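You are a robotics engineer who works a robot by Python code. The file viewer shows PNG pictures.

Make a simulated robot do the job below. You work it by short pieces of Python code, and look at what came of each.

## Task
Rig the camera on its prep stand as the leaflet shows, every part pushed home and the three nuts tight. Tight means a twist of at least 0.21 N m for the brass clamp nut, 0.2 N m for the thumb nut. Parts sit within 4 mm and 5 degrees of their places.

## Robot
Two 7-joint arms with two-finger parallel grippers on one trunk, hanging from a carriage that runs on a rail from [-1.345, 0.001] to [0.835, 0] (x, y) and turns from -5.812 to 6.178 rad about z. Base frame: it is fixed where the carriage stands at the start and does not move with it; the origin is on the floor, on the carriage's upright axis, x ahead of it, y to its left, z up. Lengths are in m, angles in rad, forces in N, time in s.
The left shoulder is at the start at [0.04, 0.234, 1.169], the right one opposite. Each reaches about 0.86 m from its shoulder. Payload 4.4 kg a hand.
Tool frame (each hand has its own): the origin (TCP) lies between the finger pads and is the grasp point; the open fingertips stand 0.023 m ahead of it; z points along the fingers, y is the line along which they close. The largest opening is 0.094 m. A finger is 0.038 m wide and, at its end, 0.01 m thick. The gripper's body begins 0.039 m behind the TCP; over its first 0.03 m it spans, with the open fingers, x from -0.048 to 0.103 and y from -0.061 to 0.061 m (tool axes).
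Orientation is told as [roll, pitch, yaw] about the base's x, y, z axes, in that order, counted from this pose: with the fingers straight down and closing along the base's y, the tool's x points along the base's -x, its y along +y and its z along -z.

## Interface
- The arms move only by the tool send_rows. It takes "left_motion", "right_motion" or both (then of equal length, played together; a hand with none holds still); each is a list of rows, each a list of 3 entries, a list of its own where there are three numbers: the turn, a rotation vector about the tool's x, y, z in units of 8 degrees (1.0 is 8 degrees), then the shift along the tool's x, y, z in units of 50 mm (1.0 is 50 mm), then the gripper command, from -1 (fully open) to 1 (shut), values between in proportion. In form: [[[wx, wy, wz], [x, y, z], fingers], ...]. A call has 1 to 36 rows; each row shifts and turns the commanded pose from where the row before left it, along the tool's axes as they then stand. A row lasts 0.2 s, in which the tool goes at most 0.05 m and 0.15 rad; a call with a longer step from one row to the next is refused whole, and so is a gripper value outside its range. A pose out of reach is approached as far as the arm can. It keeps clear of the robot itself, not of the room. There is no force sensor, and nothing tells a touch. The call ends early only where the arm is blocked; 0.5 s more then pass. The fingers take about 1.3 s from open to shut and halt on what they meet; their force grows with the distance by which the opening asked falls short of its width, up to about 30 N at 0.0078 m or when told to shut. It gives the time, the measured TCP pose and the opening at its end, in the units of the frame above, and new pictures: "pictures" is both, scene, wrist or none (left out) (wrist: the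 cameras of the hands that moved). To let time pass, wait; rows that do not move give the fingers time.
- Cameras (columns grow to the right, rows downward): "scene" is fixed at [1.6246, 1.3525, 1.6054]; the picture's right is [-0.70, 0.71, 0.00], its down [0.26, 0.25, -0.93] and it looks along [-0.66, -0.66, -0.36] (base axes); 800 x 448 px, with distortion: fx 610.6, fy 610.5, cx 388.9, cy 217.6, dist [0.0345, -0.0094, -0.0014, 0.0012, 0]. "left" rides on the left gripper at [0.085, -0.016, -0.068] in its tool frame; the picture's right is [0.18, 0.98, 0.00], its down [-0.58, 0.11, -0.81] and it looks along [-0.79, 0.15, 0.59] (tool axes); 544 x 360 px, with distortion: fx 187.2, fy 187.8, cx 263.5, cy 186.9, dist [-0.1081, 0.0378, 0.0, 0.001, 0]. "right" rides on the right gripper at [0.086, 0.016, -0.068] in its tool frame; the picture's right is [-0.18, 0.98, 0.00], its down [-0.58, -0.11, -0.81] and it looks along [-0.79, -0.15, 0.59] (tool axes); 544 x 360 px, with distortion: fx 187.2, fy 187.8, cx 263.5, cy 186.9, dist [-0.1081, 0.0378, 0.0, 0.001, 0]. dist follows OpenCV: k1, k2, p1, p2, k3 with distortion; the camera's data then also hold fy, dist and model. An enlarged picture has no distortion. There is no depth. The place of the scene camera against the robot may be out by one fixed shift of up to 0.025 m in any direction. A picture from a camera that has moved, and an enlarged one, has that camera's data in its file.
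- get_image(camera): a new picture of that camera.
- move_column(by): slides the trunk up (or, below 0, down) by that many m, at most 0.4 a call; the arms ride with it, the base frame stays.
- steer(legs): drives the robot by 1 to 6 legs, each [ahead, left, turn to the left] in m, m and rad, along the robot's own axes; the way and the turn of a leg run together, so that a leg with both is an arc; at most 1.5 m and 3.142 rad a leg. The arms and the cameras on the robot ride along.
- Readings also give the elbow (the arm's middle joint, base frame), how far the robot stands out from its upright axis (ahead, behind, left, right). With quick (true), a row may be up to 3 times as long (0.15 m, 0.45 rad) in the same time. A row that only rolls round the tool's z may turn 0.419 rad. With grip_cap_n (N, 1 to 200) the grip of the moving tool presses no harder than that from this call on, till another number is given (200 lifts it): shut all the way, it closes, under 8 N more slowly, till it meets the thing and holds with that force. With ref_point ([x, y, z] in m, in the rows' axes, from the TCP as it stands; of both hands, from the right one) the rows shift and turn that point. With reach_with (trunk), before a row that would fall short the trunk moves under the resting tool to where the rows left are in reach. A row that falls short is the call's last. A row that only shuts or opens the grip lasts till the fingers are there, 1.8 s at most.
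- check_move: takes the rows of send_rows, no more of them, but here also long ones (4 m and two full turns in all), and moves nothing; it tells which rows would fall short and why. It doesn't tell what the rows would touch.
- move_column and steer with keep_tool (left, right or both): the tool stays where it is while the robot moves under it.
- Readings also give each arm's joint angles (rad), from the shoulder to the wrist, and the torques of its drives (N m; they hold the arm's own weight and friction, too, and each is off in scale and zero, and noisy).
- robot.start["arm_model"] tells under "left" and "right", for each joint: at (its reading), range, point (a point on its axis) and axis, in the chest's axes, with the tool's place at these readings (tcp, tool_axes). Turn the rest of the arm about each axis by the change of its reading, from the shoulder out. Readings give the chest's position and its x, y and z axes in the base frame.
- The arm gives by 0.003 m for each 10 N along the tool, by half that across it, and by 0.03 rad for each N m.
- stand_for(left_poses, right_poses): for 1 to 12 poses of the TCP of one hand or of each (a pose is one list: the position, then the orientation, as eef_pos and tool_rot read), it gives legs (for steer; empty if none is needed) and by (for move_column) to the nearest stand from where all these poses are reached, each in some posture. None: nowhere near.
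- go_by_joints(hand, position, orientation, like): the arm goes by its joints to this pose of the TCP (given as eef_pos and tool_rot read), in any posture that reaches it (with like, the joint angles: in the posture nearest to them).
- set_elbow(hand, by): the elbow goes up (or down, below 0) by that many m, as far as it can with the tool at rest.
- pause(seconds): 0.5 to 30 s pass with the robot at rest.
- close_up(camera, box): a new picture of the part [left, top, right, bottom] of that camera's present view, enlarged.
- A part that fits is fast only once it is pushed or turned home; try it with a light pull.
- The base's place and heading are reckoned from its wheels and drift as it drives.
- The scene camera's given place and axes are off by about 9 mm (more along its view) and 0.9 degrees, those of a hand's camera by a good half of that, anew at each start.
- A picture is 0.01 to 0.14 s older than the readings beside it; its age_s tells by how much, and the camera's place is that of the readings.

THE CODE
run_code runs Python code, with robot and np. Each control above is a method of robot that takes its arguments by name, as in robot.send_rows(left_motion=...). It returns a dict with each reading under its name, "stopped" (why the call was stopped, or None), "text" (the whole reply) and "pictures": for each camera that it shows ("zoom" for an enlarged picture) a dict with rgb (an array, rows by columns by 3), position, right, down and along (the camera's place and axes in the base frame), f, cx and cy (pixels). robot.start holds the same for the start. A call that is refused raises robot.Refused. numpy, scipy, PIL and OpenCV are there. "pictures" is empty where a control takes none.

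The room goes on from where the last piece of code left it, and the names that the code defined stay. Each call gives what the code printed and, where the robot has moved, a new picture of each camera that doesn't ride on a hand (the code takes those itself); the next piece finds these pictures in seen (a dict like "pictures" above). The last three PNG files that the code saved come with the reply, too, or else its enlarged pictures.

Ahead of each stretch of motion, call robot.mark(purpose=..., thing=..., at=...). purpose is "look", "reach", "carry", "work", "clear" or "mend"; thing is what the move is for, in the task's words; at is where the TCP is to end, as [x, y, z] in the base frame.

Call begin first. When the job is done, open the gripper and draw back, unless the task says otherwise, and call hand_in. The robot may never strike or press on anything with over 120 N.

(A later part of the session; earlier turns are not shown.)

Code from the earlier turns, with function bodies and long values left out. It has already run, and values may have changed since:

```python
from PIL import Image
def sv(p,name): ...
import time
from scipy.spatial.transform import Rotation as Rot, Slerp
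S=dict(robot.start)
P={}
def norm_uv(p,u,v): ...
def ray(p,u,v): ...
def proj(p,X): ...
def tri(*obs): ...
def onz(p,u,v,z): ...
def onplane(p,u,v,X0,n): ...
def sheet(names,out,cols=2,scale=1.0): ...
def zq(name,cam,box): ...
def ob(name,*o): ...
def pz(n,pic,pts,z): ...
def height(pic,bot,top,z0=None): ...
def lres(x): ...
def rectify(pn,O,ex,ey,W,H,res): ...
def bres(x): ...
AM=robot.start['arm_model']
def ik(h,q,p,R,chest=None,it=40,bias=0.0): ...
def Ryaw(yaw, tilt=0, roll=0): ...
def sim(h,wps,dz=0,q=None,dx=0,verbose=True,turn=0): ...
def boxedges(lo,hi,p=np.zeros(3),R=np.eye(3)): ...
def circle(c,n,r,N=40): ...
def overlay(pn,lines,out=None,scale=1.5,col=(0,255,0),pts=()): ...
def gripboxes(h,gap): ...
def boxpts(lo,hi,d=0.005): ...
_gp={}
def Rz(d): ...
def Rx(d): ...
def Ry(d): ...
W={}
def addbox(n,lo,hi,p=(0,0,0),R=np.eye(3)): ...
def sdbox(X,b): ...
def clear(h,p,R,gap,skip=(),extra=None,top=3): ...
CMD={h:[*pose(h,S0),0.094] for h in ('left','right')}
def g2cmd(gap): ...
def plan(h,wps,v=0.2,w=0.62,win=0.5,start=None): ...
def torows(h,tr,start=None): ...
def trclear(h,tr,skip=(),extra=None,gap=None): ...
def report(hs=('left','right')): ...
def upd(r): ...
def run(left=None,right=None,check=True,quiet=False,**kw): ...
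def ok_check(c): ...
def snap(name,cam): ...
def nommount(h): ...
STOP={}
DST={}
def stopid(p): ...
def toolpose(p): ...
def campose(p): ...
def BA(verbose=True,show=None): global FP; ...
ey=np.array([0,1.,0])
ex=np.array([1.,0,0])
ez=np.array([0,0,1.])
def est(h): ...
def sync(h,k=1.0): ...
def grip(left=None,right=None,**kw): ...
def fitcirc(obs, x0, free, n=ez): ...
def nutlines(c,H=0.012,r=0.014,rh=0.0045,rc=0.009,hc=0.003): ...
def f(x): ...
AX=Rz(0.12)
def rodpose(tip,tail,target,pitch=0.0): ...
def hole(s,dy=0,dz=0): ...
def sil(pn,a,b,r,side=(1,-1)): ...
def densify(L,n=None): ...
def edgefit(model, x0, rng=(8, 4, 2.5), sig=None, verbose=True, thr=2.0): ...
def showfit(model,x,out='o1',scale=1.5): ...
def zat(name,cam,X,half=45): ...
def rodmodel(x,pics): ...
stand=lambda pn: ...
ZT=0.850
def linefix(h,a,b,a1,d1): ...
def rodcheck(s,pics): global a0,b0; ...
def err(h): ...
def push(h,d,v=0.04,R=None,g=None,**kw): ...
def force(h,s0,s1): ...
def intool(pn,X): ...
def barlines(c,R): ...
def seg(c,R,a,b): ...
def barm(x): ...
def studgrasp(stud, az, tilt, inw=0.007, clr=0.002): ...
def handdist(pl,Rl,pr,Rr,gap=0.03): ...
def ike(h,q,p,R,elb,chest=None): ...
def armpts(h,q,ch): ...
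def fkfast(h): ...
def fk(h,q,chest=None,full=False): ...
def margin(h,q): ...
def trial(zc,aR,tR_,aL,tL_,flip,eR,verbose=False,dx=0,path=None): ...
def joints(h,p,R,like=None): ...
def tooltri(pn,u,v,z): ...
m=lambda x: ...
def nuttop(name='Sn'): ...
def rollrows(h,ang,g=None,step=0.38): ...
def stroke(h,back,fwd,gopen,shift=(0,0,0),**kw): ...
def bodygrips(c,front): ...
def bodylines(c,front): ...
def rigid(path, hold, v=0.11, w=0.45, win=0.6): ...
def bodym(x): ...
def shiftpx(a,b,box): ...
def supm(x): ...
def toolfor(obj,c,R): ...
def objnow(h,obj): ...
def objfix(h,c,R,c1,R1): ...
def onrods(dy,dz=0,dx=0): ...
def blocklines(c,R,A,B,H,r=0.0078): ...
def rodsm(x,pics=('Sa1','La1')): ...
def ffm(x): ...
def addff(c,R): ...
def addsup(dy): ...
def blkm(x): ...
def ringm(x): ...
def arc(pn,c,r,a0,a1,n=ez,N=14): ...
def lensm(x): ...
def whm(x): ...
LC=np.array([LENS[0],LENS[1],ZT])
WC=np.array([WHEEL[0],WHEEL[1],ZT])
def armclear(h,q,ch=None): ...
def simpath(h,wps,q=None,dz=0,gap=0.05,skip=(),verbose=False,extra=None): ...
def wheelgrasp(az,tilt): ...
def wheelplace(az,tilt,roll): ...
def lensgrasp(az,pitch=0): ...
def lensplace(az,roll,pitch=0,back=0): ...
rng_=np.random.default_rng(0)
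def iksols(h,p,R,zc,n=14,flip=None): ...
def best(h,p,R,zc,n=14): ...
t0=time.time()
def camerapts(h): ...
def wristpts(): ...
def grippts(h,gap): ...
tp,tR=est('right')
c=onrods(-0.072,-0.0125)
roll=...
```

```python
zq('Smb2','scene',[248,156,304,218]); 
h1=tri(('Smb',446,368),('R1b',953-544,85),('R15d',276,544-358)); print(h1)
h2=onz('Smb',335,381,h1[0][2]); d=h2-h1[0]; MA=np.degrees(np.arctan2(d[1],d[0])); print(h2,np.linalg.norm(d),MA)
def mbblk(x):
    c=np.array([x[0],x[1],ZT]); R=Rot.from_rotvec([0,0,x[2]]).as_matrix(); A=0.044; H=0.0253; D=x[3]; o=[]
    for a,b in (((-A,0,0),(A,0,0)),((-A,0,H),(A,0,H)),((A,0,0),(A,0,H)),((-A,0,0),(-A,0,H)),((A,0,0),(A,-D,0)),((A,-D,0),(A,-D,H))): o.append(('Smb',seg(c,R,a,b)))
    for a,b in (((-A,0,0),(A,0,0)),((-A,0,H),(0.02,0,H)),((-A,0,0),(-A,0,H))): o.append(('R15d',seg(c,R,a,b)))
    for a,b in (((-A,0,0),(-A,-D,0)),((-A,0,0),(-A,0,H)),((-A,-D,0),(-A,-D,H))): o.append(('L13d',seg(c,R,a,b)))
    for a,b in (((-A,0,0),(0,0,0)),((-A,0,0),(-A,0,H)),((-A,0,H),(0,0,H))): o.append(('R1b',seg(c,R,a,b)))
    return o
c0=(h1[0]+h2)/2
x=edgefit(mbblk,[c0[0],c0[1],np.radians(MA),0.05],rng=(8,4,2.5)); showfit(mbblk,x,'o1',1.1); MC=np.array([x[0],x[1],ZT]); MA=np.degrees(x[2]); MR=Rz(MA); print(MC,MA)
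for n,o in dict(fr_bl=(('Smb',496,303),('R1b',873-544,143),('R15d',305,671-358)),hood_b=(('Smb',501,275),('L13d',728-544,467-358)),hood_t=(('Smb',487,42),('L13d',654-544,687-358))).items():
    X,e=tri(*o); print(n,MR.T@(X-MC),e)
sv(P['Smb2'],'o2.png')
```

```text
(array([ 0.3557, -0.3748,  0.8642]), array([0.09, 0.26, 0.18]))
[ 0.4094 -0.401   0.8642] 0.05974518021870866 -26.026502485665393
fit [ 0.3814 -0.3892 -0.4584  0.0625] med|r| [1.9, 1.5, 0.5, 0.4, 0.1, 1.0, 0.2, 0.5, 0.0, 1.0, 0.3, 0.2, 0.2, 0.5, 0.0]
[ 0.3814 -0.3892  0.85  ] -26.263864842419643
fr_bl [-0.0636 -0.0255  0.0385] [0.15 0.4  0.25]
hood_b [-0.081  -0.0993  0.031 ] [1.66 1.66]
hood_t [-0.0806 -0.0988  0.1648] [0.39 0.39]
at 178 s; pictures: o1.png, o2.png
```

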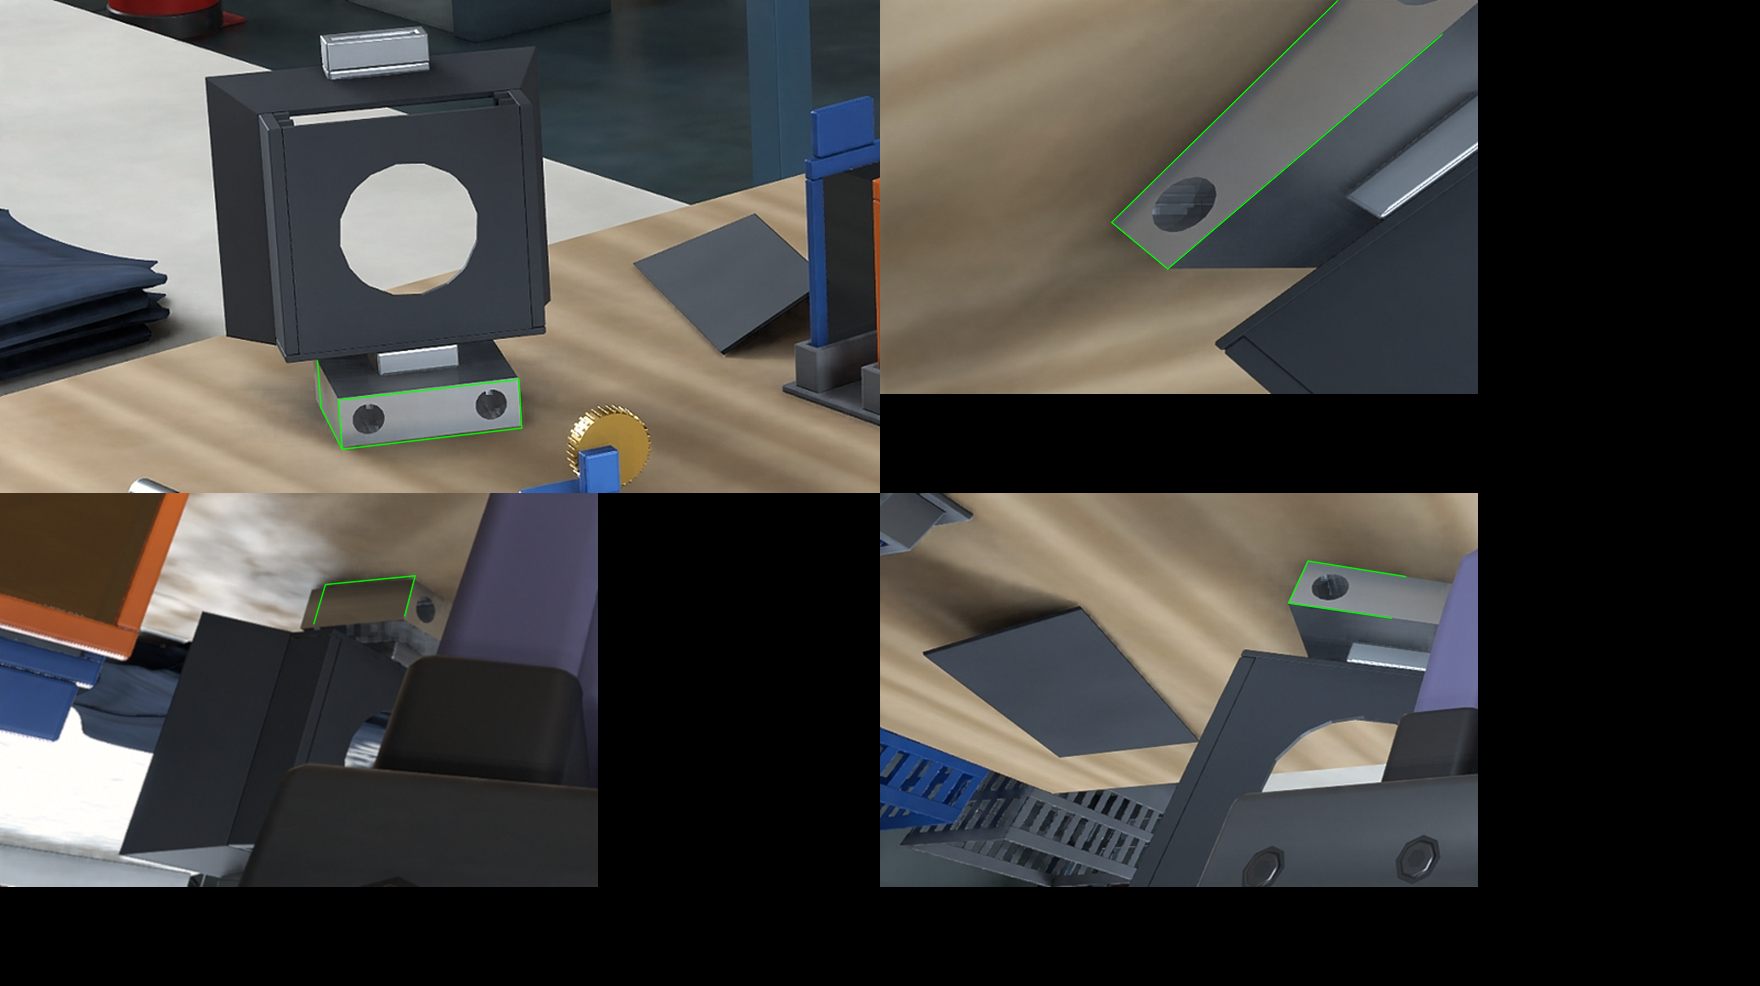

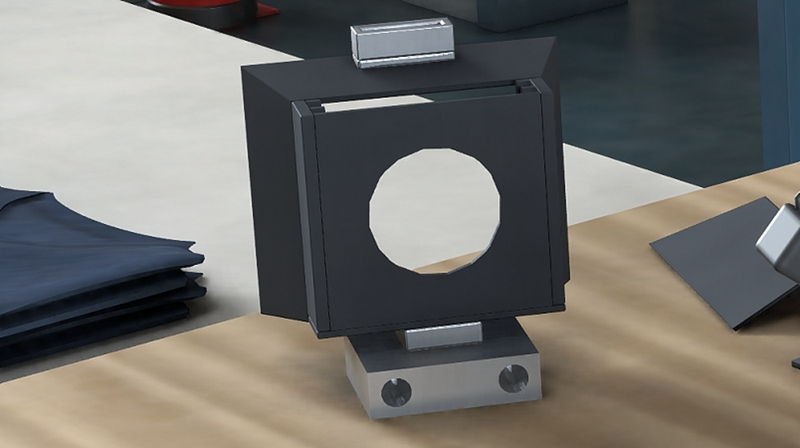

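```python
names='roll stroke joints rigid toolfor objnow objfix intool snap zoom zq zat sheet sv overlay showfit edgefit seg sil arc circle boxedges boxpts tri onz onplane proj shiftpx rodsm addbox clear trclear armclear sim simpath ik ike fk best handdist upd report torows toolpose pose'.split()
print(roll)
for k,v in W.items(): print(k,np.round(v[0],3),np.round(v[1],3),np.round(v[2],3))
snap('S20','scene'); sv('S20','o1') if False else None
Image.fromarray(P['S20']['rgb']).save('o1.png')
```

```text
15
table [-0.05 -0.58  0.8 ] [0.65 0.75 0.85] [0. 0. 0.]
slab [0.316 0.15  0.93 ] [0.416 0.32  0.962] [0. 0. 0.]
ledge [0.316 0.115 0.926] [0.416 0.15  0.937] [0. 0. 0.]
stud [0.361 0.129 0.93 ] [0.37  0.137 0.973] [0. 0. 0.]
foot [0.298 0.15  0.85 ] [0.432 0.32  0.859] [0. 0. 0.]
post [0.335 0.205 0.85 ] [0.397 0.267 0.93 ] [0. 0. 0.]
lens [-0.029 -0.029  0.   ] [0.029 0.029 0.117] [0.569 0.334 0.85 ]
mb [ 0.28 -0.5   0.85] [ 0.45 -0.36  1.03] [0. 0. 0.]
filters [ 0.08 -0.32  0.85] [ 0.22 -0.19  0.99] [0. 0. 0.]
batt [0.255 0.372 0.85 ] [0.327 0.436 0.947] [0. 0. 0.]
mon [0.354 0.474 0.85 ] [0.378 0.605 0.962] [0. 0. 0.]
leaflet [-0.01 -0.02  0.  ] [0.41  0.29  0.005] [0.037 0.312 1.09 ]
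rodA [-0.008 -0.2   -0.008] [0.008 0.    0.008] [0.336 0.15  0.944]
rodB [-0.008 -0.2   -0.008] [0.008 0.    0.008] [0.395 0.15  0.944]
bar [0.321 0.118 0.952] [0.41  0.148 0.962] [0. 0. 0.]
brass [0.351 0.118 0.962] [0.38  0.147 0.976] [0. 0. 0.]
body [-0.07  -0.048  0.   ] [0.07  0.048 0.124] [0.366 0.225 0.962]
body_v [-0.083 -0.031  0.03 ] [0.082 0.031 0.098] [0.366 0.225 0.962]
bstudF [-0.003 -0.003  0.   ] [0.003 0.003 0.02 ] [0.366 0.174 1.086]
bstudR [-0.003 -0.003  0.   ] [0.003 0.003 0.02 ] [0.365 0.276 1.086]
support [-0.044 -0.01   0.   ] [0.044 0.01  0.025] [0.366 0.105 0.932]
support2 [-0.017 -0.008  0.   ] [0.017 0.008 0.068] [0.366 0.105 0.932]
ff [-0.044 -0.017  0.   ] [0.084 0.017 0.026] [0.366 0.078 0.932]
ff2 [ 0.05  -0.017  0.   ] [0.084 0.017 0.059] [0.366 0.078 0.932]
ff3 [ 0.026 -0.007  0.057] [0.064 0.003 0.096] [0.366 0.078 0.932]
ff4 [ 0.08  -0.004  0.038] [0.097 0.004 0.047] [0.366 0.078 0.932]
handle [-0.075 -0.016  0.   ] [0.08  0.016 0.086] [0.265 0.549 0.85 ]
card [-0.037 -0.006  0.   ] [0.037 0.006 0.045] [0.549 0.452 0.85 ]
holder [0.35  0.513 0.85 ] [0.512 0.565 0.868] [0. 0. 0.]
plate [-0.066 -0.024  0.   ] [0.066 0.024 0.03 ] [0.529 0.62  0.85 ]
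wheel [-0.029 -0.029  0.   ] [0.029 0.029 0.005] [0.46  0.403 0.85 ]
wheel2 [-0.023 -0.023  0.   ] [0.023 0.023 0.024] [0.46  0.403 0.85 ]
ff5 [0.044 0.002 0.057] [0.062 0.012 0.08 ] [0.366 0.078 0.932]
at 178 s; pictures: S20.png, o1.png
```

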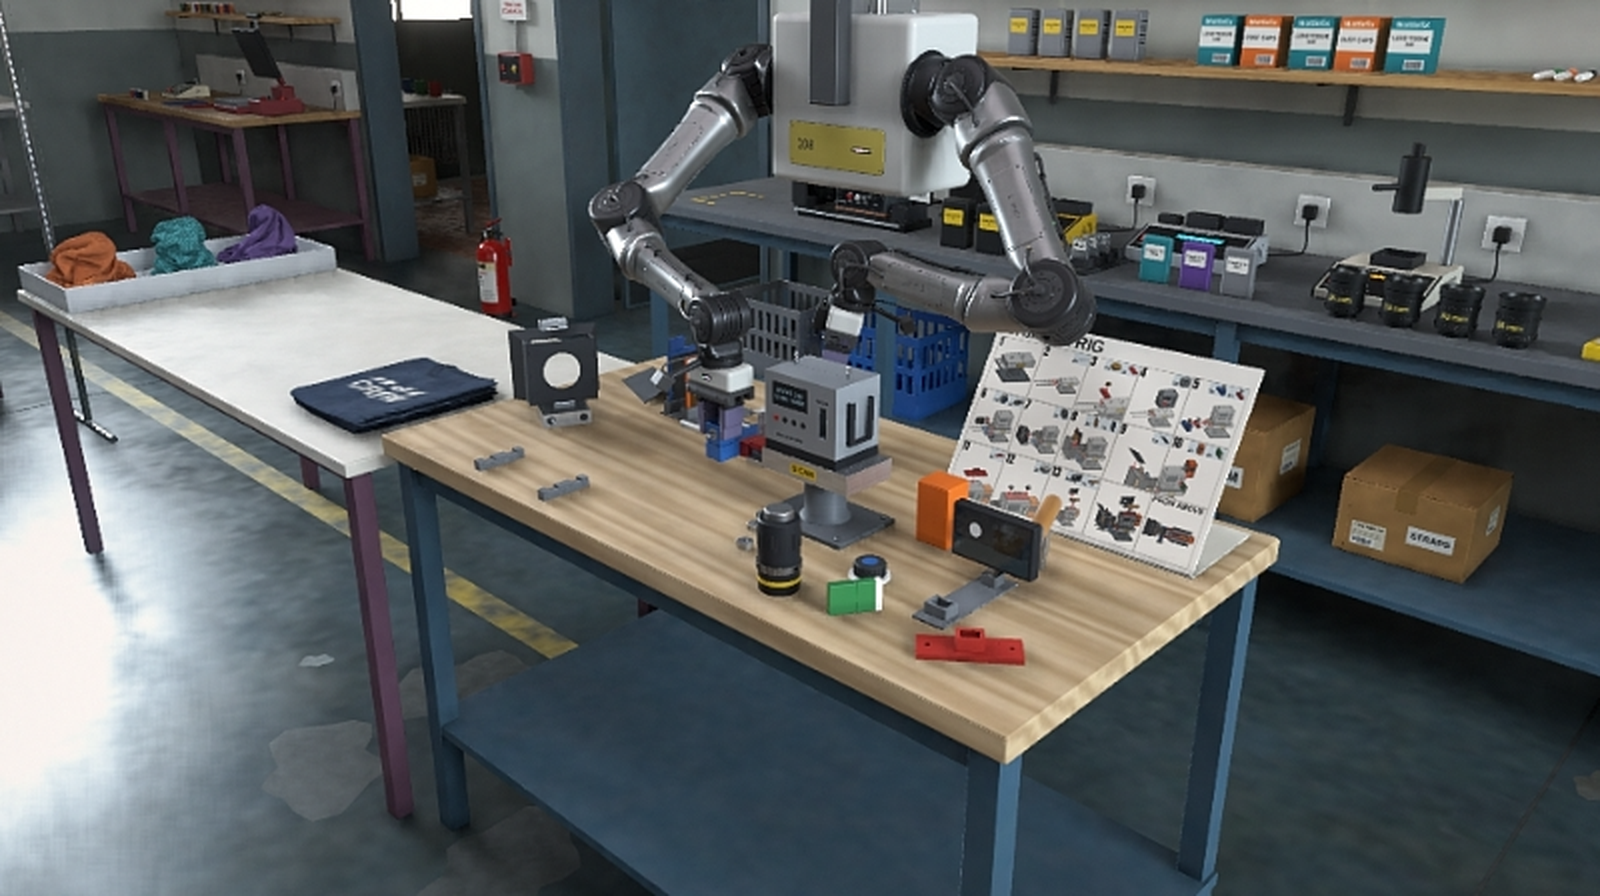

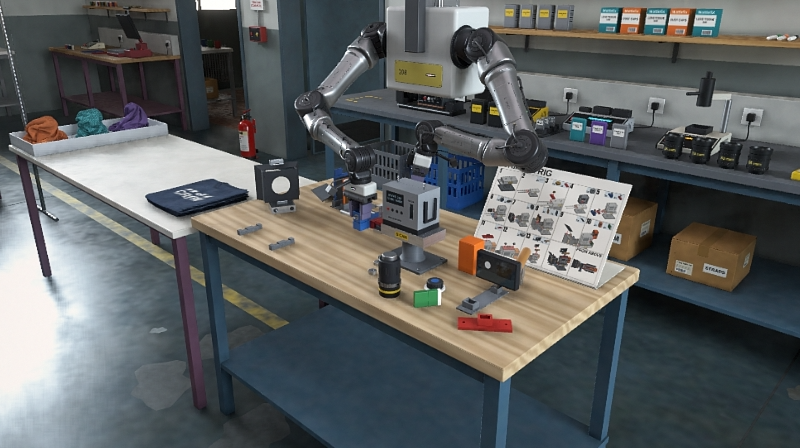

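```python
zq('a','scene',[482,193,542,227]); zq('b','scene',[355,245,455,315]); zq('c','scene',[546,238,614,280]); zq('d','scene',[330,170,450,250])
sheet(['a','b','c','d'],'o1')
print(S['chest position'],S['left_joint angles'],S['right_joint angles'])
print(CMD)
```

```text
[-0.0003, -0.0019, 1.4491] [0.459, 0.798, -1.429, 2.449, 0.424, -1.489, 0.616] [1.007, 0.047, -1.682, 1.354, 1.038, -1.353, -1.74]
{'left': [array([0.225, 0.125, 1.05 ]), array([[-0.5974,  0.788 ,  0.1489],
       [ 0.7646,  0.6157, -0.1906],
       [-0.2419,  0.    , -0.9703]]), 0.05999999999999968], 'right': [array([0.4329, 0.0828, 0.9927]), array([[ 1.    , -0.0009, -0.0084],
       [-0.0009, -1.    , -0.0015],
       [-0.0084,  0.0015, -1.    ]]), 0.0]}
at 178 s; pictures: o1.png
```

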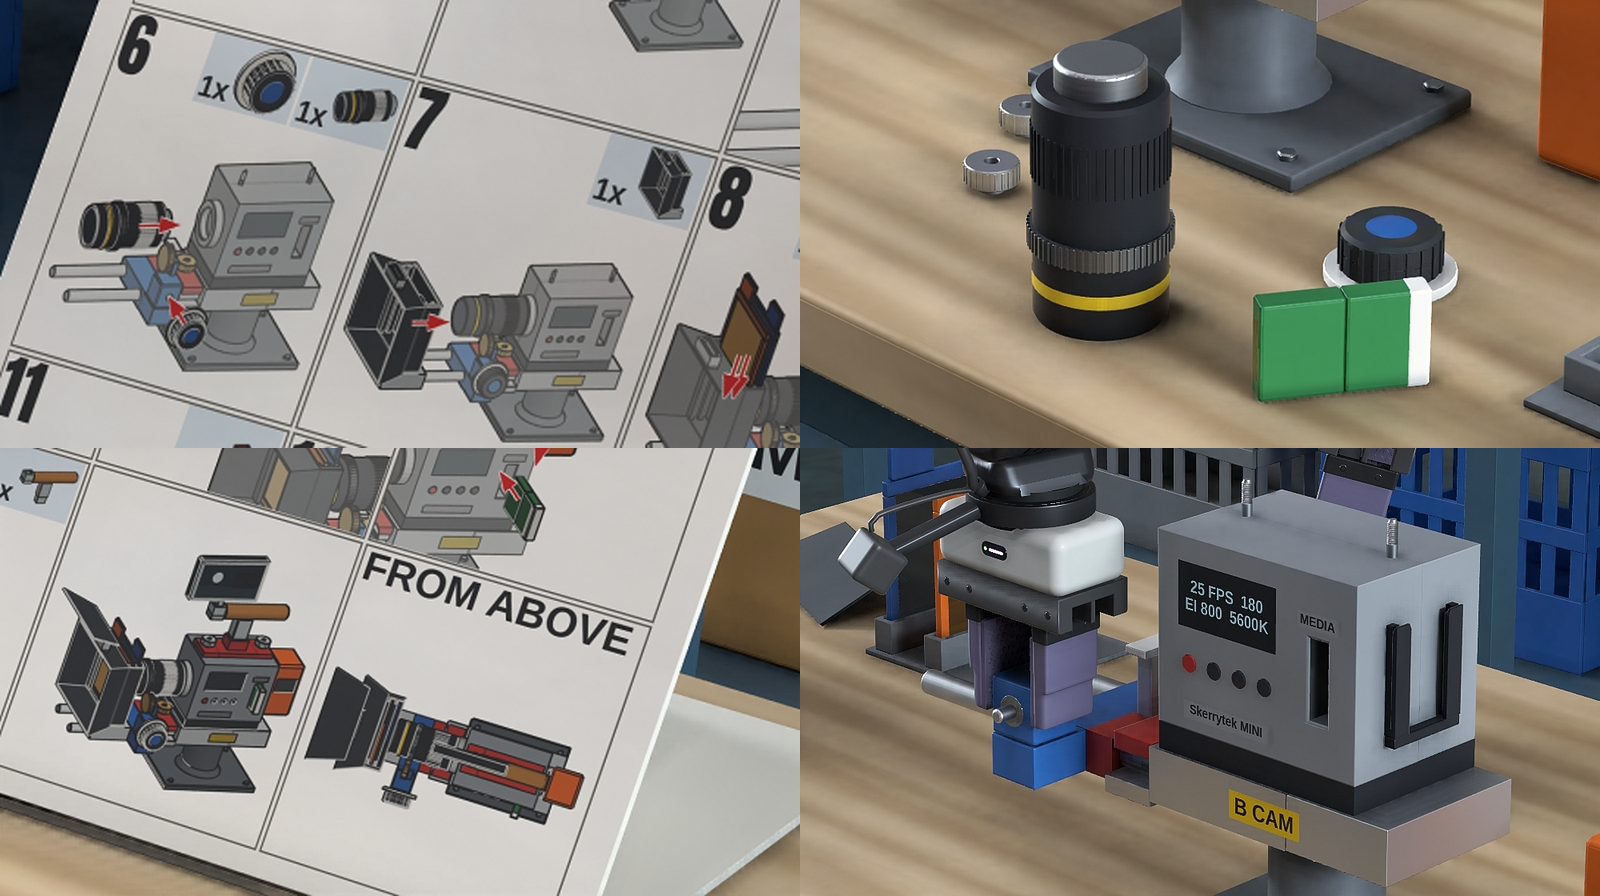

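```python
del roll
def roll(h,ang,step=0.4,**kw):
    p,R,g=CMD[h]; n=max(1,int(np.ceil(abs(ang)/step)))
    rows=[[[0,0,float(ang/n/np.radians(8))],[0,0,0],g2cmd(g)] for _ in range(n)]
    r=robot.send_rows(**{h+'_motion':rows},**kw); CMD[h][1]=R@Rot.from_rotvec([0,0,ang]).as_matrix(); upd(r)
    print('t',S['clock'],r['stopped']); report([h])
pg,Rg=lensgrasp(-20,0); print(pg,Rg)
pp_,Rp_=lensplace(-20,8,0,0); print(pp_,Rp_)
print('grasp',clear('left',pg,Rg,0.075,top=5))
print('place',clear('left',pp_,Rp_,0.058,top=6)); print('place open',clear('left',pp_,Rp_,0.068,top=6))
print('back',clear('left',*lensplace(-20,8,0,0.018),0.058,top=6))
from scipy.spatial.transform import Slerp
def slerp(Ra,Rb,s): return Ra@Rot.from_rotvec(s*Rot.from_matrix(Ra.T@Rb).as_rotvec()).as_matrix()
R0=CMD['left'][1]; print('angle',np.degrees(np.linalg.norm(Rot.from_matrix(R0.T@Rg).as_rotvec())))
for dz in (0,-0.05,-0.1):
    print('dz',dz)
    wps=[((0.24,0.14,1.19),slerp(R0,Rg,0.1)),((0.45,0.28,1.19),slerp(R0,Rg,0.6)),(pg+[0,0,0.11],Rg),(pg,Rg)]
    print(simpath('left',wps,dz=dz,verbose=True))
print(best('left',pg,Rg,1.35)); print(best('left',pg,Rg,1.45))
```

```text
[0.5545 0.3389 0.932 ] [[ 0.     -0.342   0.9397]
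 [ 0.     -0.9397 -0.342 ]
 [ 1.      0.      0.    ]]
[0.3638 0.1196 1.0431] [[-0.0021  0.9903  0.1392]
 [ 1.      0.0021  0.0003]
 [ 0.      0.1392 -0.9903]]
grasp [(0.4, 'lens', [-0.019, 0.038, -0.002]), (9.0, 'wheel2', [-0.049, -0.017, -0.082]), (23.3, 'slab', [-0.003, 0.05, -0.15]), (28.0, 'wheel', [-0.049, -0.017, -0.082]), (31.0, 'table', [-0.052, -0.007, -0.162])]
place [(3.4, 'body_v', [0.02, 0.029, -0.005]), (7.7, 'body', [0.088, -0.035, -0.056]), (18.0, 'ff5', [-0.019, 0.039, 0.023]), (19.4, 'ff3', [-0.019, 0.034, 0.023]), (20.0, 'support2', [-0.019, -0.029, 0.023]), (25.6, 'bstudF', [0.026, 0.01, -0.063])]
place open [(3.4, 'body_v', [0.02, 0.034, -0.01]), (7.7, 'body', [0.088, -0.035, -0.056]), (17.9, 'ff5', [-0.019, 0.041, 0.023]), (19.4, 'ff3', [-0.019, 0.034, 0.023]), (22.4, 'support2', [-0.019, -0.034, 0.023]), (25.6, 'bstudF', [0.026, 0.01, -0.063])]
back [(1.4, 'ff3', [-0.019, 0.034, 0.023]), (7.7, 'body', [0.088, -0.035, -0.056]), (13.4, 'bstudF', [0.086, 0.002, -0.069]), (14.7, 'ff5', [-0.014, 0.039, 0.023]), (20.0, 'support2', [0.009, -0.029, 0.023]), (21.4, 'body_v', [0.02, 0.029, -0.01])]
angle 160.45932748884755
dz 0
[0.24 0.14 1.19] [ 0.92  0.75 -1.49  2.51  0.76 -1.88  0.72] elb [0.28 0.46 1.27] err 0.1042 (np.float64(0.15444887128721824), 'bstudR')
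[0.45 0.28 1.19] [ 1.26  1.09 -1.91  2.36 -0.1  -1.43 -0.53] elb [0.23 0.55 1.38] err 0.1042 (np.float64(0.12627881755765638), 'bstudR')
[0.555 0.339 1.042] [ 0.99  0.92 -1.99  1.44 -1.41 -0.96 -0.33] elb [0.24 0.51 1.3 ] err 0.1042 (np.float64(0.044309777813845215), 'body_v')
[0.555 0.339 0.932] [ 0.78  0.67 -1.97  0.95 -1.53 -1.07 -0.08] elb [0.25 0.44 1.22] err 0.1042 (np.float64(0.015425903218295782), 'batt')
(array([ 0.7821,  0.6656, -1.9664,  0.9483, -1.5285, -1.0699, -0.0809]), {'err': 0.1042, 'lim': 0.0, 'j6': 0.96, 'arm': (0.015, 'batt'), 'trav': 10.3})
dz -0.05
[0.24 0.14 1.19] [ 1.11  0.73 -1.44  2.51  1.02 -1.9   0.85] elb [0.31 0.46 1.27] err 0.1289 (np.float64(0.14385634921965806), 'bstudR')
[0.45 0.28 1.19] [ 1.43  1.12 -1.94  2.45  0.03 -1.45 -0.57] elb [0.23 0.56 1.36] err 0.1289 (np.float64(0.12628022601816644), 'bstudR')
[0.555 0.339 1.042] [ 1.08  1.01 -1.99  1.6  -1.35 -0.9  -0.42] elb [0.23 0.53 1.28] err 0.1289 (np.float64(0.04431199892371699), 'body_v')
[0.555 0.339 0.932] [ 0.87  0.8  -1.97  1.2  -1.48 -1.02 -0.21] elb [0.25 0.48 1.21] err 0.1289 (np.float64(0.014376855051746427), 'batt')
(array([ 0.8741,  0.7961, -1.9678,  1.2049, -1.4796, -1.0182, -0.2121]), {'err': 0.1289, 'lim': 0.0, 'j6': 0.9, 'arm': (0.014, 'batt'), 'trav': 11.2})
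dz -0.1
[0.24 0.14 1.19] [ 1.3   0.7  -1.33  2.51  1.31 -1.87  0.94] elb [0.34 0.45 1.27] err 0.1350 (np.float64(0.14958382247406055), 'bstudR')
[0.45 0.28 1.19] [ 1.57  1.15 -1.92  2.5   0.19 -1.47 -0.62] elb [0.22 0.56 1.34] err 0.1350 (np.float64(0.12627412081023953), 'bstudR')
[0.555 0.339 1.042] [ 1.16  1.1  -1.96  1.74 -1.29 -0.82 -0.5 ] elb [0.22 0.55 1.26] err 0.1350 (np.float64(0.04431362562680791), 'body_v')
[0.555 0.339 0.932] [ 0.95  0.91 -1.95  1.4  -1.44 -0.95 -0.32] elb [0.24 0.51 1.19] err 0.1350 (np.float64(0.01087777794990416), 'batt')
(array([ 0.9514,  0.906 , -1.951 ,  1.4044, -1.4368, -0.9537, -0.3155]), {'err': 0.135, 'lim': 0.0, 'j6': 0.82, 'arm': (0.011, 'batt'), 'trav': 12.4})
lim 0.22 arm 0.020 batt q [ 1.17  0.81 -2.34  1.4  -1.25 -1.15 -0.27]
lim 0.24 arm 0.020 batt q [ 0.91  0.59 -2.32  0.95 -1.27 -1.22 -0.05]
at 178 s; pictures: none, as the robot has not moved
```

```python
R0=CMD['left'][1]
wl=[dict(p=(0.31,0.08,1.145),R=slerp(R0,Rg,0.17),g=0.065),dict(p=(0.47,0.21,1.19),R=slerp(R0,Rg,0.6)),dict(p=pg+[0,0,0.17],R=Rg,g=0.078)]
trl=plan('left',wl,v=0.2,win=0.8)
print(len(trl),trclear('left',trl))
q,inf=simpath('left',[(p,R) for p,R,g in trl[::3]]+[trl[-1][:2]],verbose=True); print(inf)
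print(simpath('left',[(pg+[0,0,0.08],Rg),(pg,Rg)],q=q,verbose=True))
pr,Rr=est('right'); print(pr)
Robs=Ryaw(120,0); pobs=np.array([0.50,-0.075,1.10])
trr=plan('right',[dict(p=pr+[0,0,0.07],v=0.12),dict(p=pobs,R=Robs)],start=(pr,CMD['right'][1],0.048))
print(len(trr),trclear('right',trr)); print(simpath('right',[(p,R) for p,R,g in trr[::3]]+[trr[-1][:2]]))
print(min(handdist(p,R,pobs,Robs) for p,R,g in trl))
```

```text
27 [(8.7, 'bstudR', 21, [-0.046, 0.02, -0.15]), (15.9, 'body', 21, [-0.052, 0.007, -0.162]), (22.3, 'bstudF', 10, [0.005, -0.042, 0.023]), (30.3, 'body_v', 22, [-0.048, 0.021, -0.162])]
[0.228 0.123 1.053] [ 0.47  0.8  -1.43  2.45  0.43 -1.5   0.61] elb [0.17 0.48 1.2 ] err 0.0000 (np.float64(0.10549123528382574), 'leaflet')
[0.269 0.102 1.099] [ 0.68  0.65 -1.47  2.46  0.51 -1.75  0.54] elb [0.24 0.44 1.2 ] err 0.0000 (np.float64(0.10652875061857009), 'body')
[0.327 0.097 1.148] [ 1.02  0.55 -1.63  2.42  0.61 -1.88  0.43] elb [0.32 0.4  1.27] err 0.0000 (np.float64(0.12926804873380632), 'bstudR')
[0.376 0.134 1.164] [ 1.19  0.62 -1.78  2.4   0.47 -1.86  0.15] elb [0.34 0.43 1.32] err 0.0000 (np.float64(0.15685488776398343), 'bstudR')
[0.424 0.173 1.177] [ 1.27  0.73 -1.88  2.36  0.24 -1.77 -0.18] elb [0.32 0.46 1.35] err 0.0000 (np.float64(0.1439055189491496), 'bstudF')
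[0.469 0.213 1.182] [ 1.32  0.85 -1.98  2.29 -0.05 -1.57 -0.47] elb [0.3  0.49 1.37] err 0.0000 (np.float64(0.1117761124415673), 'bstudF')
[0.499 0.254 1.16 ] [ 1.28  0.95 -2.06  2.15 -0.41 -1.32 -0.62] elb [0.27 0.52 1.37] err 0.0000 (np.float64(0.05944265975379006), 'bstudR')
[0.527 0.297 1.131] [ 1.21  1.02 -2.07  1.93 -0.82 -1.06 -0.62] elb [0.24 0.54 1.36] err 0.0000 (np.float64(0.016585851238135496), 'bstudR')
[0.55  0.332 1.107] [ 1.15  1.02 -2.05  1.69 -1.23 -0.92 -0.47] elb [0.23 0.54 1.35] err 0.0000 (np.float64(0.0461501486235543), 'body_v')
[0.555 0.339 1.102] [ 1.14  1.02 -2.05  1.63 -1.32 -0.91 -0.42] elb [0.23 0.54 1.34] err 0.0000 (np.float64(0.0539637228990481), 'body_v')
{'err': 0.0, 'lim': 0.05, 'j6': 0.91, 'arm': (0.017, 'bstudR'), 'trav': 8.2}
[0.555 0.339 1.012] [ 0.96  0.85 -2.02  1.33 -1.42 -1.01 -0.27] elb [0.25 0.5  1.28] err 0.0000 (np.float64(0.044308911393730104), 'body_v')
[0.555 0.339 0.932] [ 0.79  0.66 -1.99  0.95 -1.51 -1.08 -0.08] elb [0.25 0.44 1.22] err 0.0000 (np.float64(0.015725968914040128), 'batt')
(array([ 0.7911,  0.6625, -1.9885,  0.9483, -1.5129, -1.0787, -0.0804]), {'err': 0.0, 'lim': 0.53, 'j6': 0.94, 'arm': (0.016, 'batt'), 'trav': 2.2})
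[0.4338 0.0785 0.9919]
22 [(6.8, 'ff2', 0, [-0.014, 0.024, 0.008]), (8.6, 'ff3', 0, [-0.005, -0.002, -0.039]), (12.1, 'ff5', 0, [-0.01, -0.024, 0.008]), (14.1, 'bar', 0, [-0.019, -0.034, 0.023])]
(array([ 0.9144,  0.5041, -1.2293,  1.7378,  1.0306, -1.4027, -0.0762]), {'err': 0.0, 'lim': 0.46, 'j6': 1.35, 'arm': (0.066, 'body'), 'trav': 3.5})
0.1561735194820458
at 178 s; pictures: none, as the robot has not moved
```

```python
robot.mark(purpose='clear',thing='follow focus',at=pobs.tolist())
pr,Rr=est('right')
t1=plan('right',[dict(p=CMD['right'][0]+[0.0005,-0.0045,-0.0005],v=0.03)],win=0.2)
run(right=t1,quiet=True)
grip(right=0.048)
print('err',err('right'))
trr=plan('right',[dict(p=CMD['right'][0]+[0,0,0.075],v=0.13),dict(p=pobs,R=Robs)],win=0.4)
print(trclear('right',trr))
run(right=trr)
zat('a','right',onrods(-0.06,0.03,0.02),60); zat('b','scene',onrods(-0.06,0.02,0.03),35); zat('c','scene',LC+[0,0,0.06],45); snap('R20','right')
sheet(['a','b','c'],'o1')
```

```text
grip t 180.0 None 0.0596 0.048
err [ 5.761  20.7583  5.0479]
[(6.9, 'ff2', 0, [0.014, -0.024, 0.023]), (11.0, 'ff3', 0, [-0.005, -0.002, -0.039]), (12.0, 'ff5', 0, [-0.01, -0.024, 0.008]), (16.1, 'bar', 0, [-0.019, -0.034, 0.023])]
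t 184.6 rows 21
right p [ 0.4995 -0.0751  1.0992] err mm [-0.5 -0.1 -0.8] rot mrad [ 249.1   13.3 -903.4] gap 0.048 
   q [0.883, 0.499, -1.187, 1.744, 1.005, -1.433, -0.093] tq [21.46, 2.23, 7.55, 3.12, 0.25, 0.25, 0.03] elb [0.3114, -0.385, 1.2428]
at 185 s; pictures: scene, R20.png, o1.png
```

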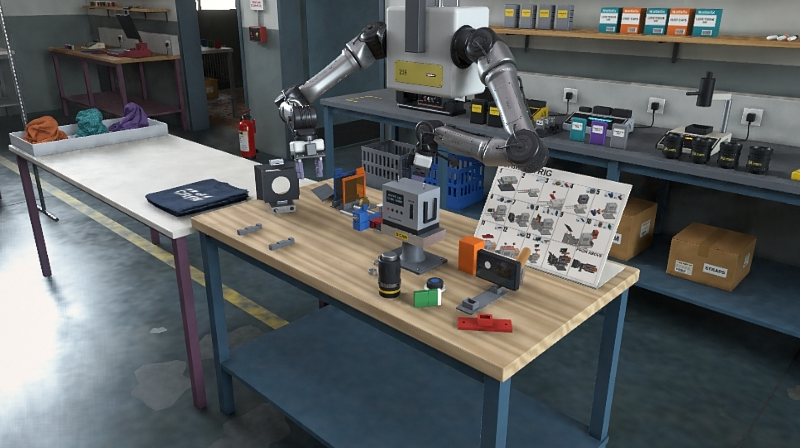

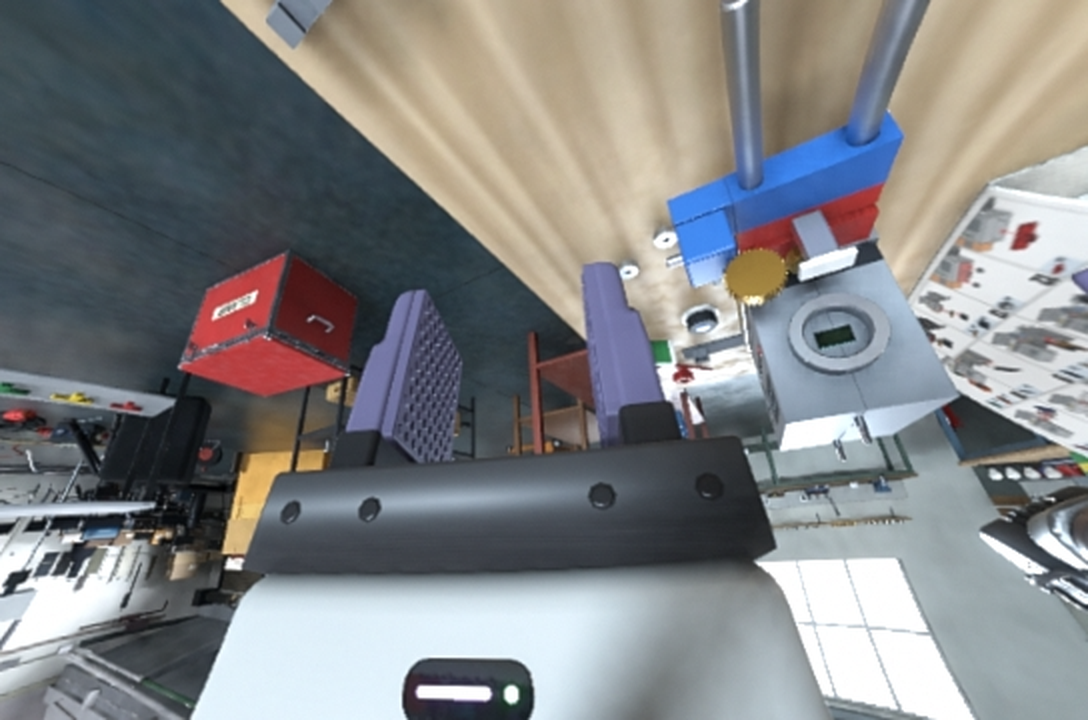

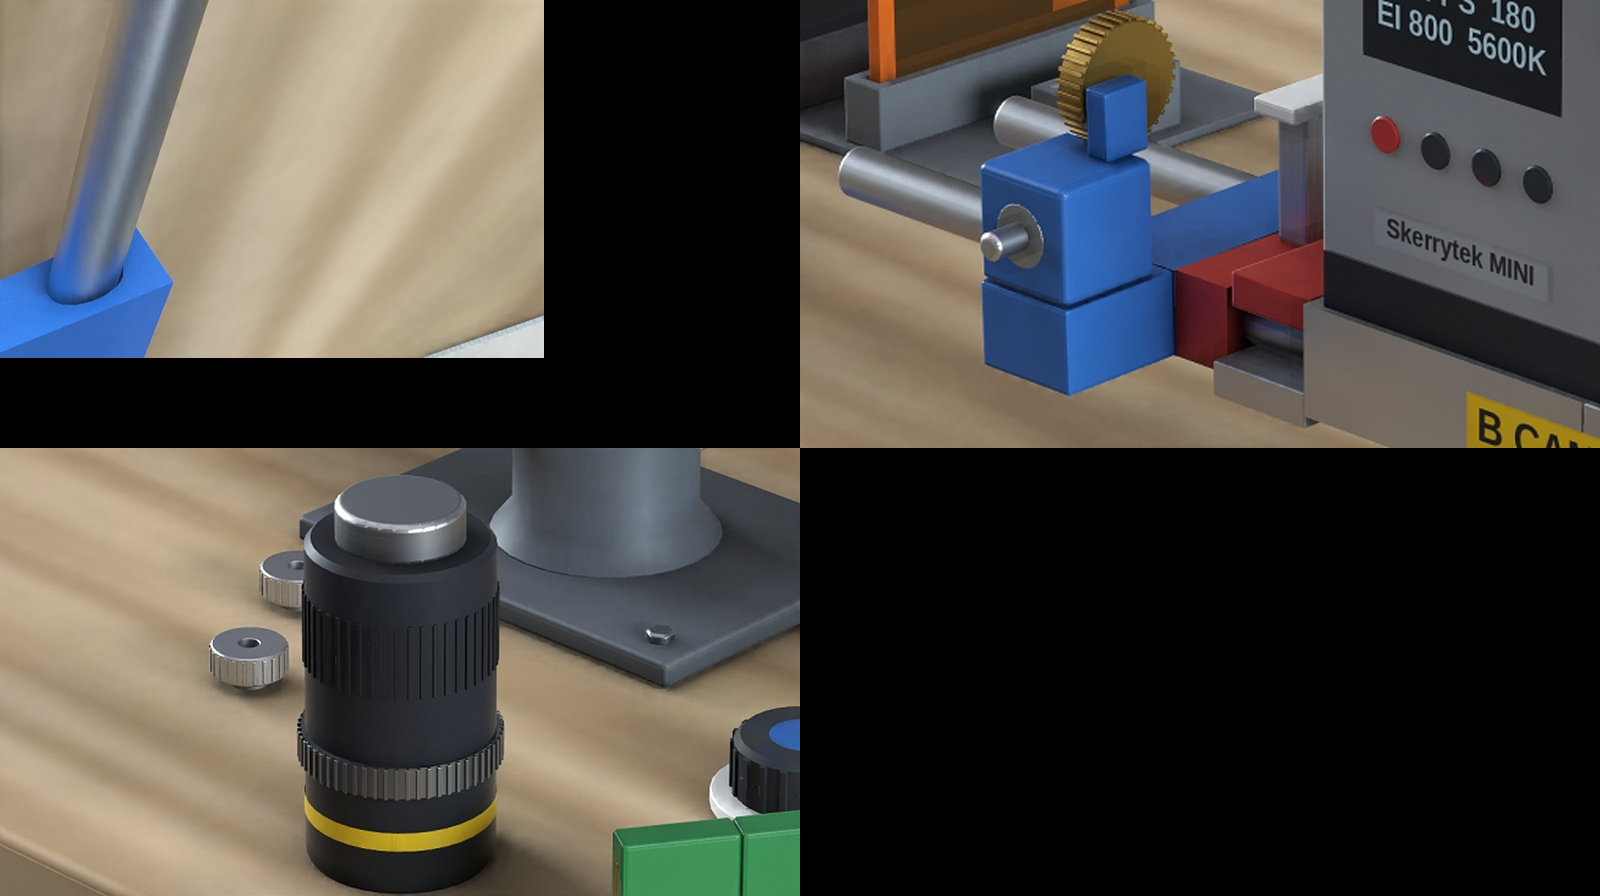

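```python
import types
glob=set()
for n,f in list(globals().items()):
    if isinstance(f,types.FunctionType):
        def cn(c):
            s=set(c.co_names)
            for k in c.co_consts:
                if isinstance(k,types.CodeType): s|=cn(k)
            return s
        glob|={g for g in cn(f.__code__) if g in globals() and not isinstance(globals()[g],(types.FunctionType,types.ModuleType,type))}
print(sorted(glob))
```

```text
['AL', 'AM', 'AR', 'AX', 'BA0', 'BC', 'BH', 'CMD', 'CON', 'CORR', 'DST', 'FOB', 'FP', 'LC', 'LD', 'LF', 'LOG', 'LZ', 'OBS', 'P', 'R0', 'RB', 'S', 'SH', 'STOP', 'STUD', 'T', 'TB', 'W', 'WC', 'XS', 'YF', 'ZR', 'ZS', 'ZT', '_F', '_gp', '_gs', 'a0', 'b0', 'bp', 'c', 'cB', 'cb', 'ex', 'ey', 'ez', 'g', 'rng_', 'robot', 'tR', 'tailA', 'tipA', 'x']
at 185 s; pictures: none, as the robot has not moved
```

```python
R0=np.diag([-1.,1.,-1.])
ks=list(STOP.keys()) if isinstance(STOP,dict) else list(range(len(STOP)))
for k in ks[-6:]: print(k,STOP[k][0],np.round(STOP[k][1].ravel(),3),k in DST)
report()
PROT=dict(R0=R0.copy(),AX=AX.copy(),ex=ex.copy(),ey=ey.copy(),ez=ez.copy())
```

```text
('right', np.float64(0.5212), np.float64(-0.0874), np.float64(1.0623)) [ 0.436  -0.0716  0.9933] [ 1.     0.003  0.004  0.003 -1.     0.002  0.004 -0.002 -1.   ] False
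('right', np.float64(0.5197), np.float64(-0.0733), np.float64(1.0603)) [ 0.4343 -0.0574  0.9926] [ 1.     0.002 -0.004  0.002 -1.     0.001 -0.004 -0.001 -1.   ] False
('right', np.float64(0.5192), np.float64(0.0569), np.float64(1.0612)) [0.4342 0.0728 0.993 ] [ 1.     0.003 -0.004  0.003 -1.     0.001 -0.004 -0.001 -1.   ] False
('right', np.float64(0.5206), np.float64(0.0638), np.float64(1.0603)) [0.4338 0.0785 0.9919] [ 1.     0.003 -0.006  0.003 -1.    -0.018 -0.006  0.018 -1.   ] False
('right', np.float64(0.5201), np.float64(0.0633), np.float64(1.0601)) [0.4392 0.0991 0.9972] [ 0.893 -0.438 -0.102 -0.433 -0.899  0.075 -0.124 -0.023 -0.992] False
('right', np.float64(0.4474), np.float64(-0.1601), np.float64(1.1468)) [ 0.5162 -0.0879  1.1046] [-0.714 -0.671  0.201 -0.616  0.738  0.277 -0.334  0.074 -0.94 ] False
left p [0.2232 0.1243 1.0503] err mm [-1.8 -0.7  0.3] rot mrad [ 1.6  5.  -2.1] gap 0.0596 
   q [0.459, 0.798, -1.429, 2.447, 0.424, -1.489, 0.614] tq [5.69, 5.39, 2.6, 6.95, -0.16, 0.24, 0.27] elb [0.1704, 0.4819, 1.1977]
right p [ 0.4995 -0.0751  1.0992] err mm [-0.5 -0.1 -0.8] rot mrad [-4.6 -2.3 -0.8] gap 0.048 
   q [0.883, 0.499, -1.187, 1.744, 1.005, -1.433, -0.093] tq [21.46, 2.23, 7.55, 3.12, 0.25, 0.25, 0.03] elb [0.3114, -0.385, 1.2428]
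at 185 s; pictures: none, as the robot has not moved
```

```python
for k in ks[-2:]: del STOP[k]
snap('R20','right'); print(est('right')[0])
RL0=CMD['left'][1]
wl=[dict(p=(0.31,0.08,1.145),R=slerp(RL0,Rg,0.17),g=0.065),dict(p=(0.48,0.215,1.21),R=slerp(RL0,Rg,0.58)),dict(p=pg+[0,0,0.225],R=Rg,g=0.08),dict(p=pg+[0,0,0.11],v=0.16)]
trl=plan('left',wl,v=0.2,win=0.7)
print(len(trl),trclear('left',trl))
q,inf=simpath('left',[(p,R) for p,R,g in trl[::2]]+[trl[-1][:2]]); print(q,inf)
print(min(handdist(p,R,*CMD['right'][:2]) for p,R,g in trl))
if inf['arm'][0]>0.03 and trclear('left',trl)[0][0]>18:
    robot.mark(purpose='reach',thing='lens',at=pg.tolist())
    run(left=trl)
    snap('L20','left'); zat('L20a','left',LC+[0,0,0.09],60); zat('S20a','scene',LC+[0,0,0.06],45)
    sheet(['L20a','S20a'],'o1')
```

```text
[ 0.4997 -0.0747  1.1001]
30 [(23.9, 'body', 3, [0.019, 0.041, 0.023]), (29.7, 'bstudF', 9, [0.014, -0.042, 0.023]), (34.0, 'lens', 29, [-0.049, -0.017, -0.044]), (35.3, 'body_v', 27, [-0.003, 0.05, -0.15])]
[ 0.9887  0.9182 -1.9875  1.4431 -1.4078 -0.9613 -0.3357] {'err': 0.0, 'lim': 0.05, 'j6': 0.86, 'arm': (0.044, 'body_v'), 'trav': 9.3}
0.15560895958495707
t 191.2 rows 30
left p [0.5525 0.338  1.0424] err mm [-2.  -0.9  0.4] rot mrad [ 3.8 -0.2 -3.5] gap 0.0798 
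   q [1.086, 0.887, -2.145, 1.447, -1.34, -1.031, -0.323] tq [13.77, 6.05, 3.91, 0.53, -0.18, -1.09, 0.21] elb [0.2614, 0.5072, 1.3162]
at 191 s; pictures: scene, R20.png, L20.png, o1.png
```

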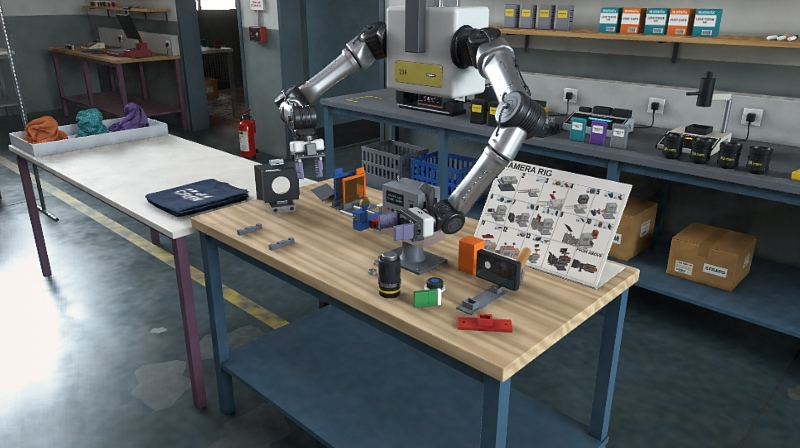

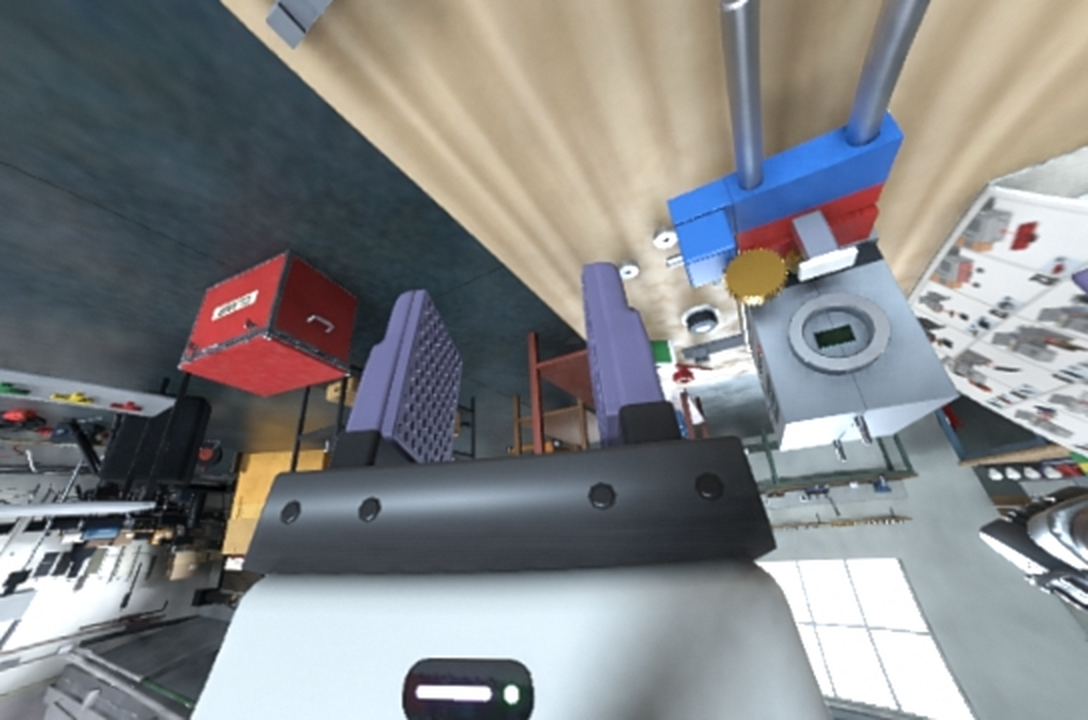

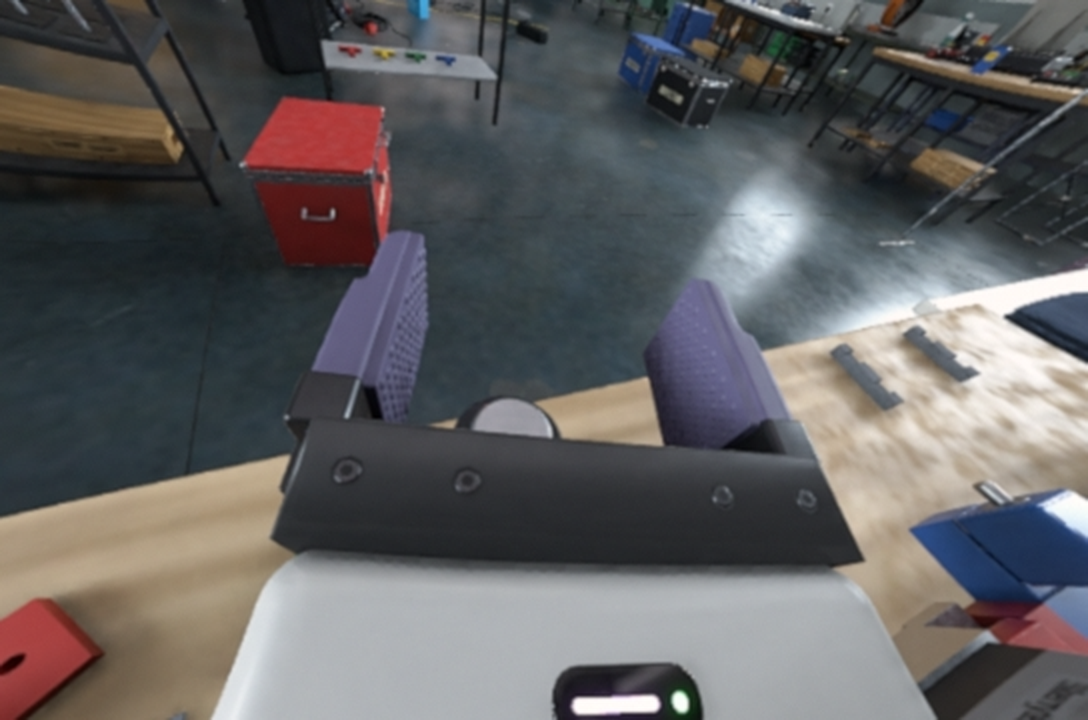

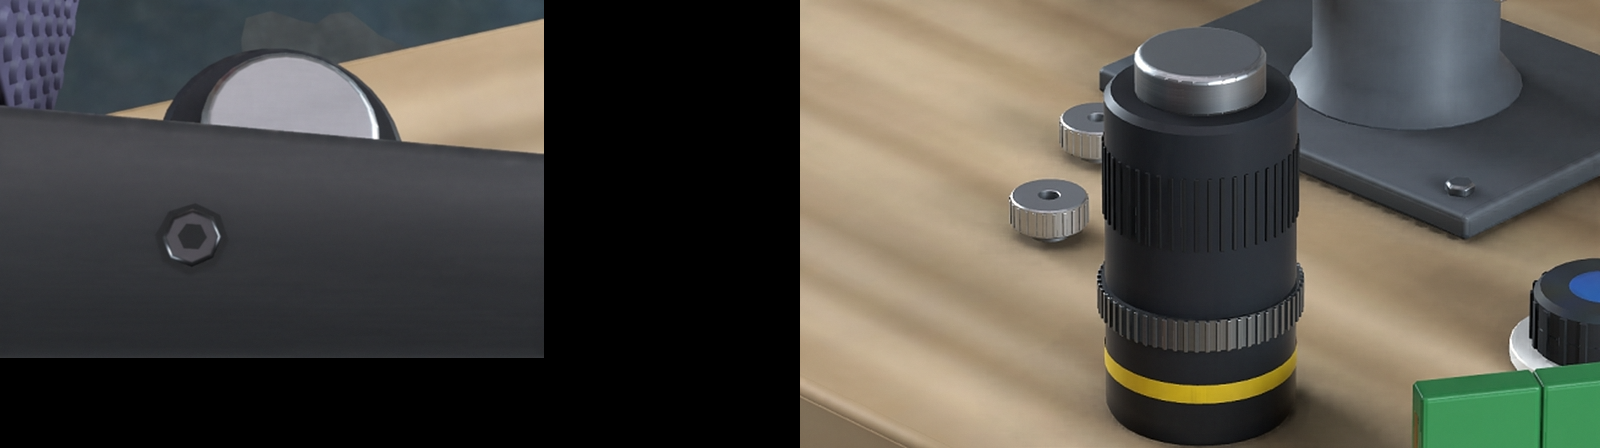

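```python
def lensm(x):
    c=np.array([x[0],x[1],ZT]); o=[]
    o.append(('L20a',arc('L20a',c+[0,0,0.1165],0.0192,100,260)))
    o.append(('L20a',arc('L20a',c+[0,0,0.1035],0.029,125,175)))
    for L in sil('S20a',c+[0,0,0.005],c+[0,0,0.028],0.029): o.append(('S20a',L))
    for L in sil('S20a',c+[0,0,0.107],c+[0,0,0.114],0.0197): o.append(('S20a',L))
    o.append(('S20a',arc('S20a',c,0.029,-70,70)))
    return o
xl=edgefit(lensm,LC[:2],rng=(6,3,2)); print(LC)
showfit(lensm,xl,scale=1)
```

```text
fit [0.5682 0.3333] med|r| [1.1, 1.0, 0.0, 0.5, 0.2, 0.2, 0.4]
[0.5686 0.3338 0.85  ]
at 191 s; pictures: o1.png
```

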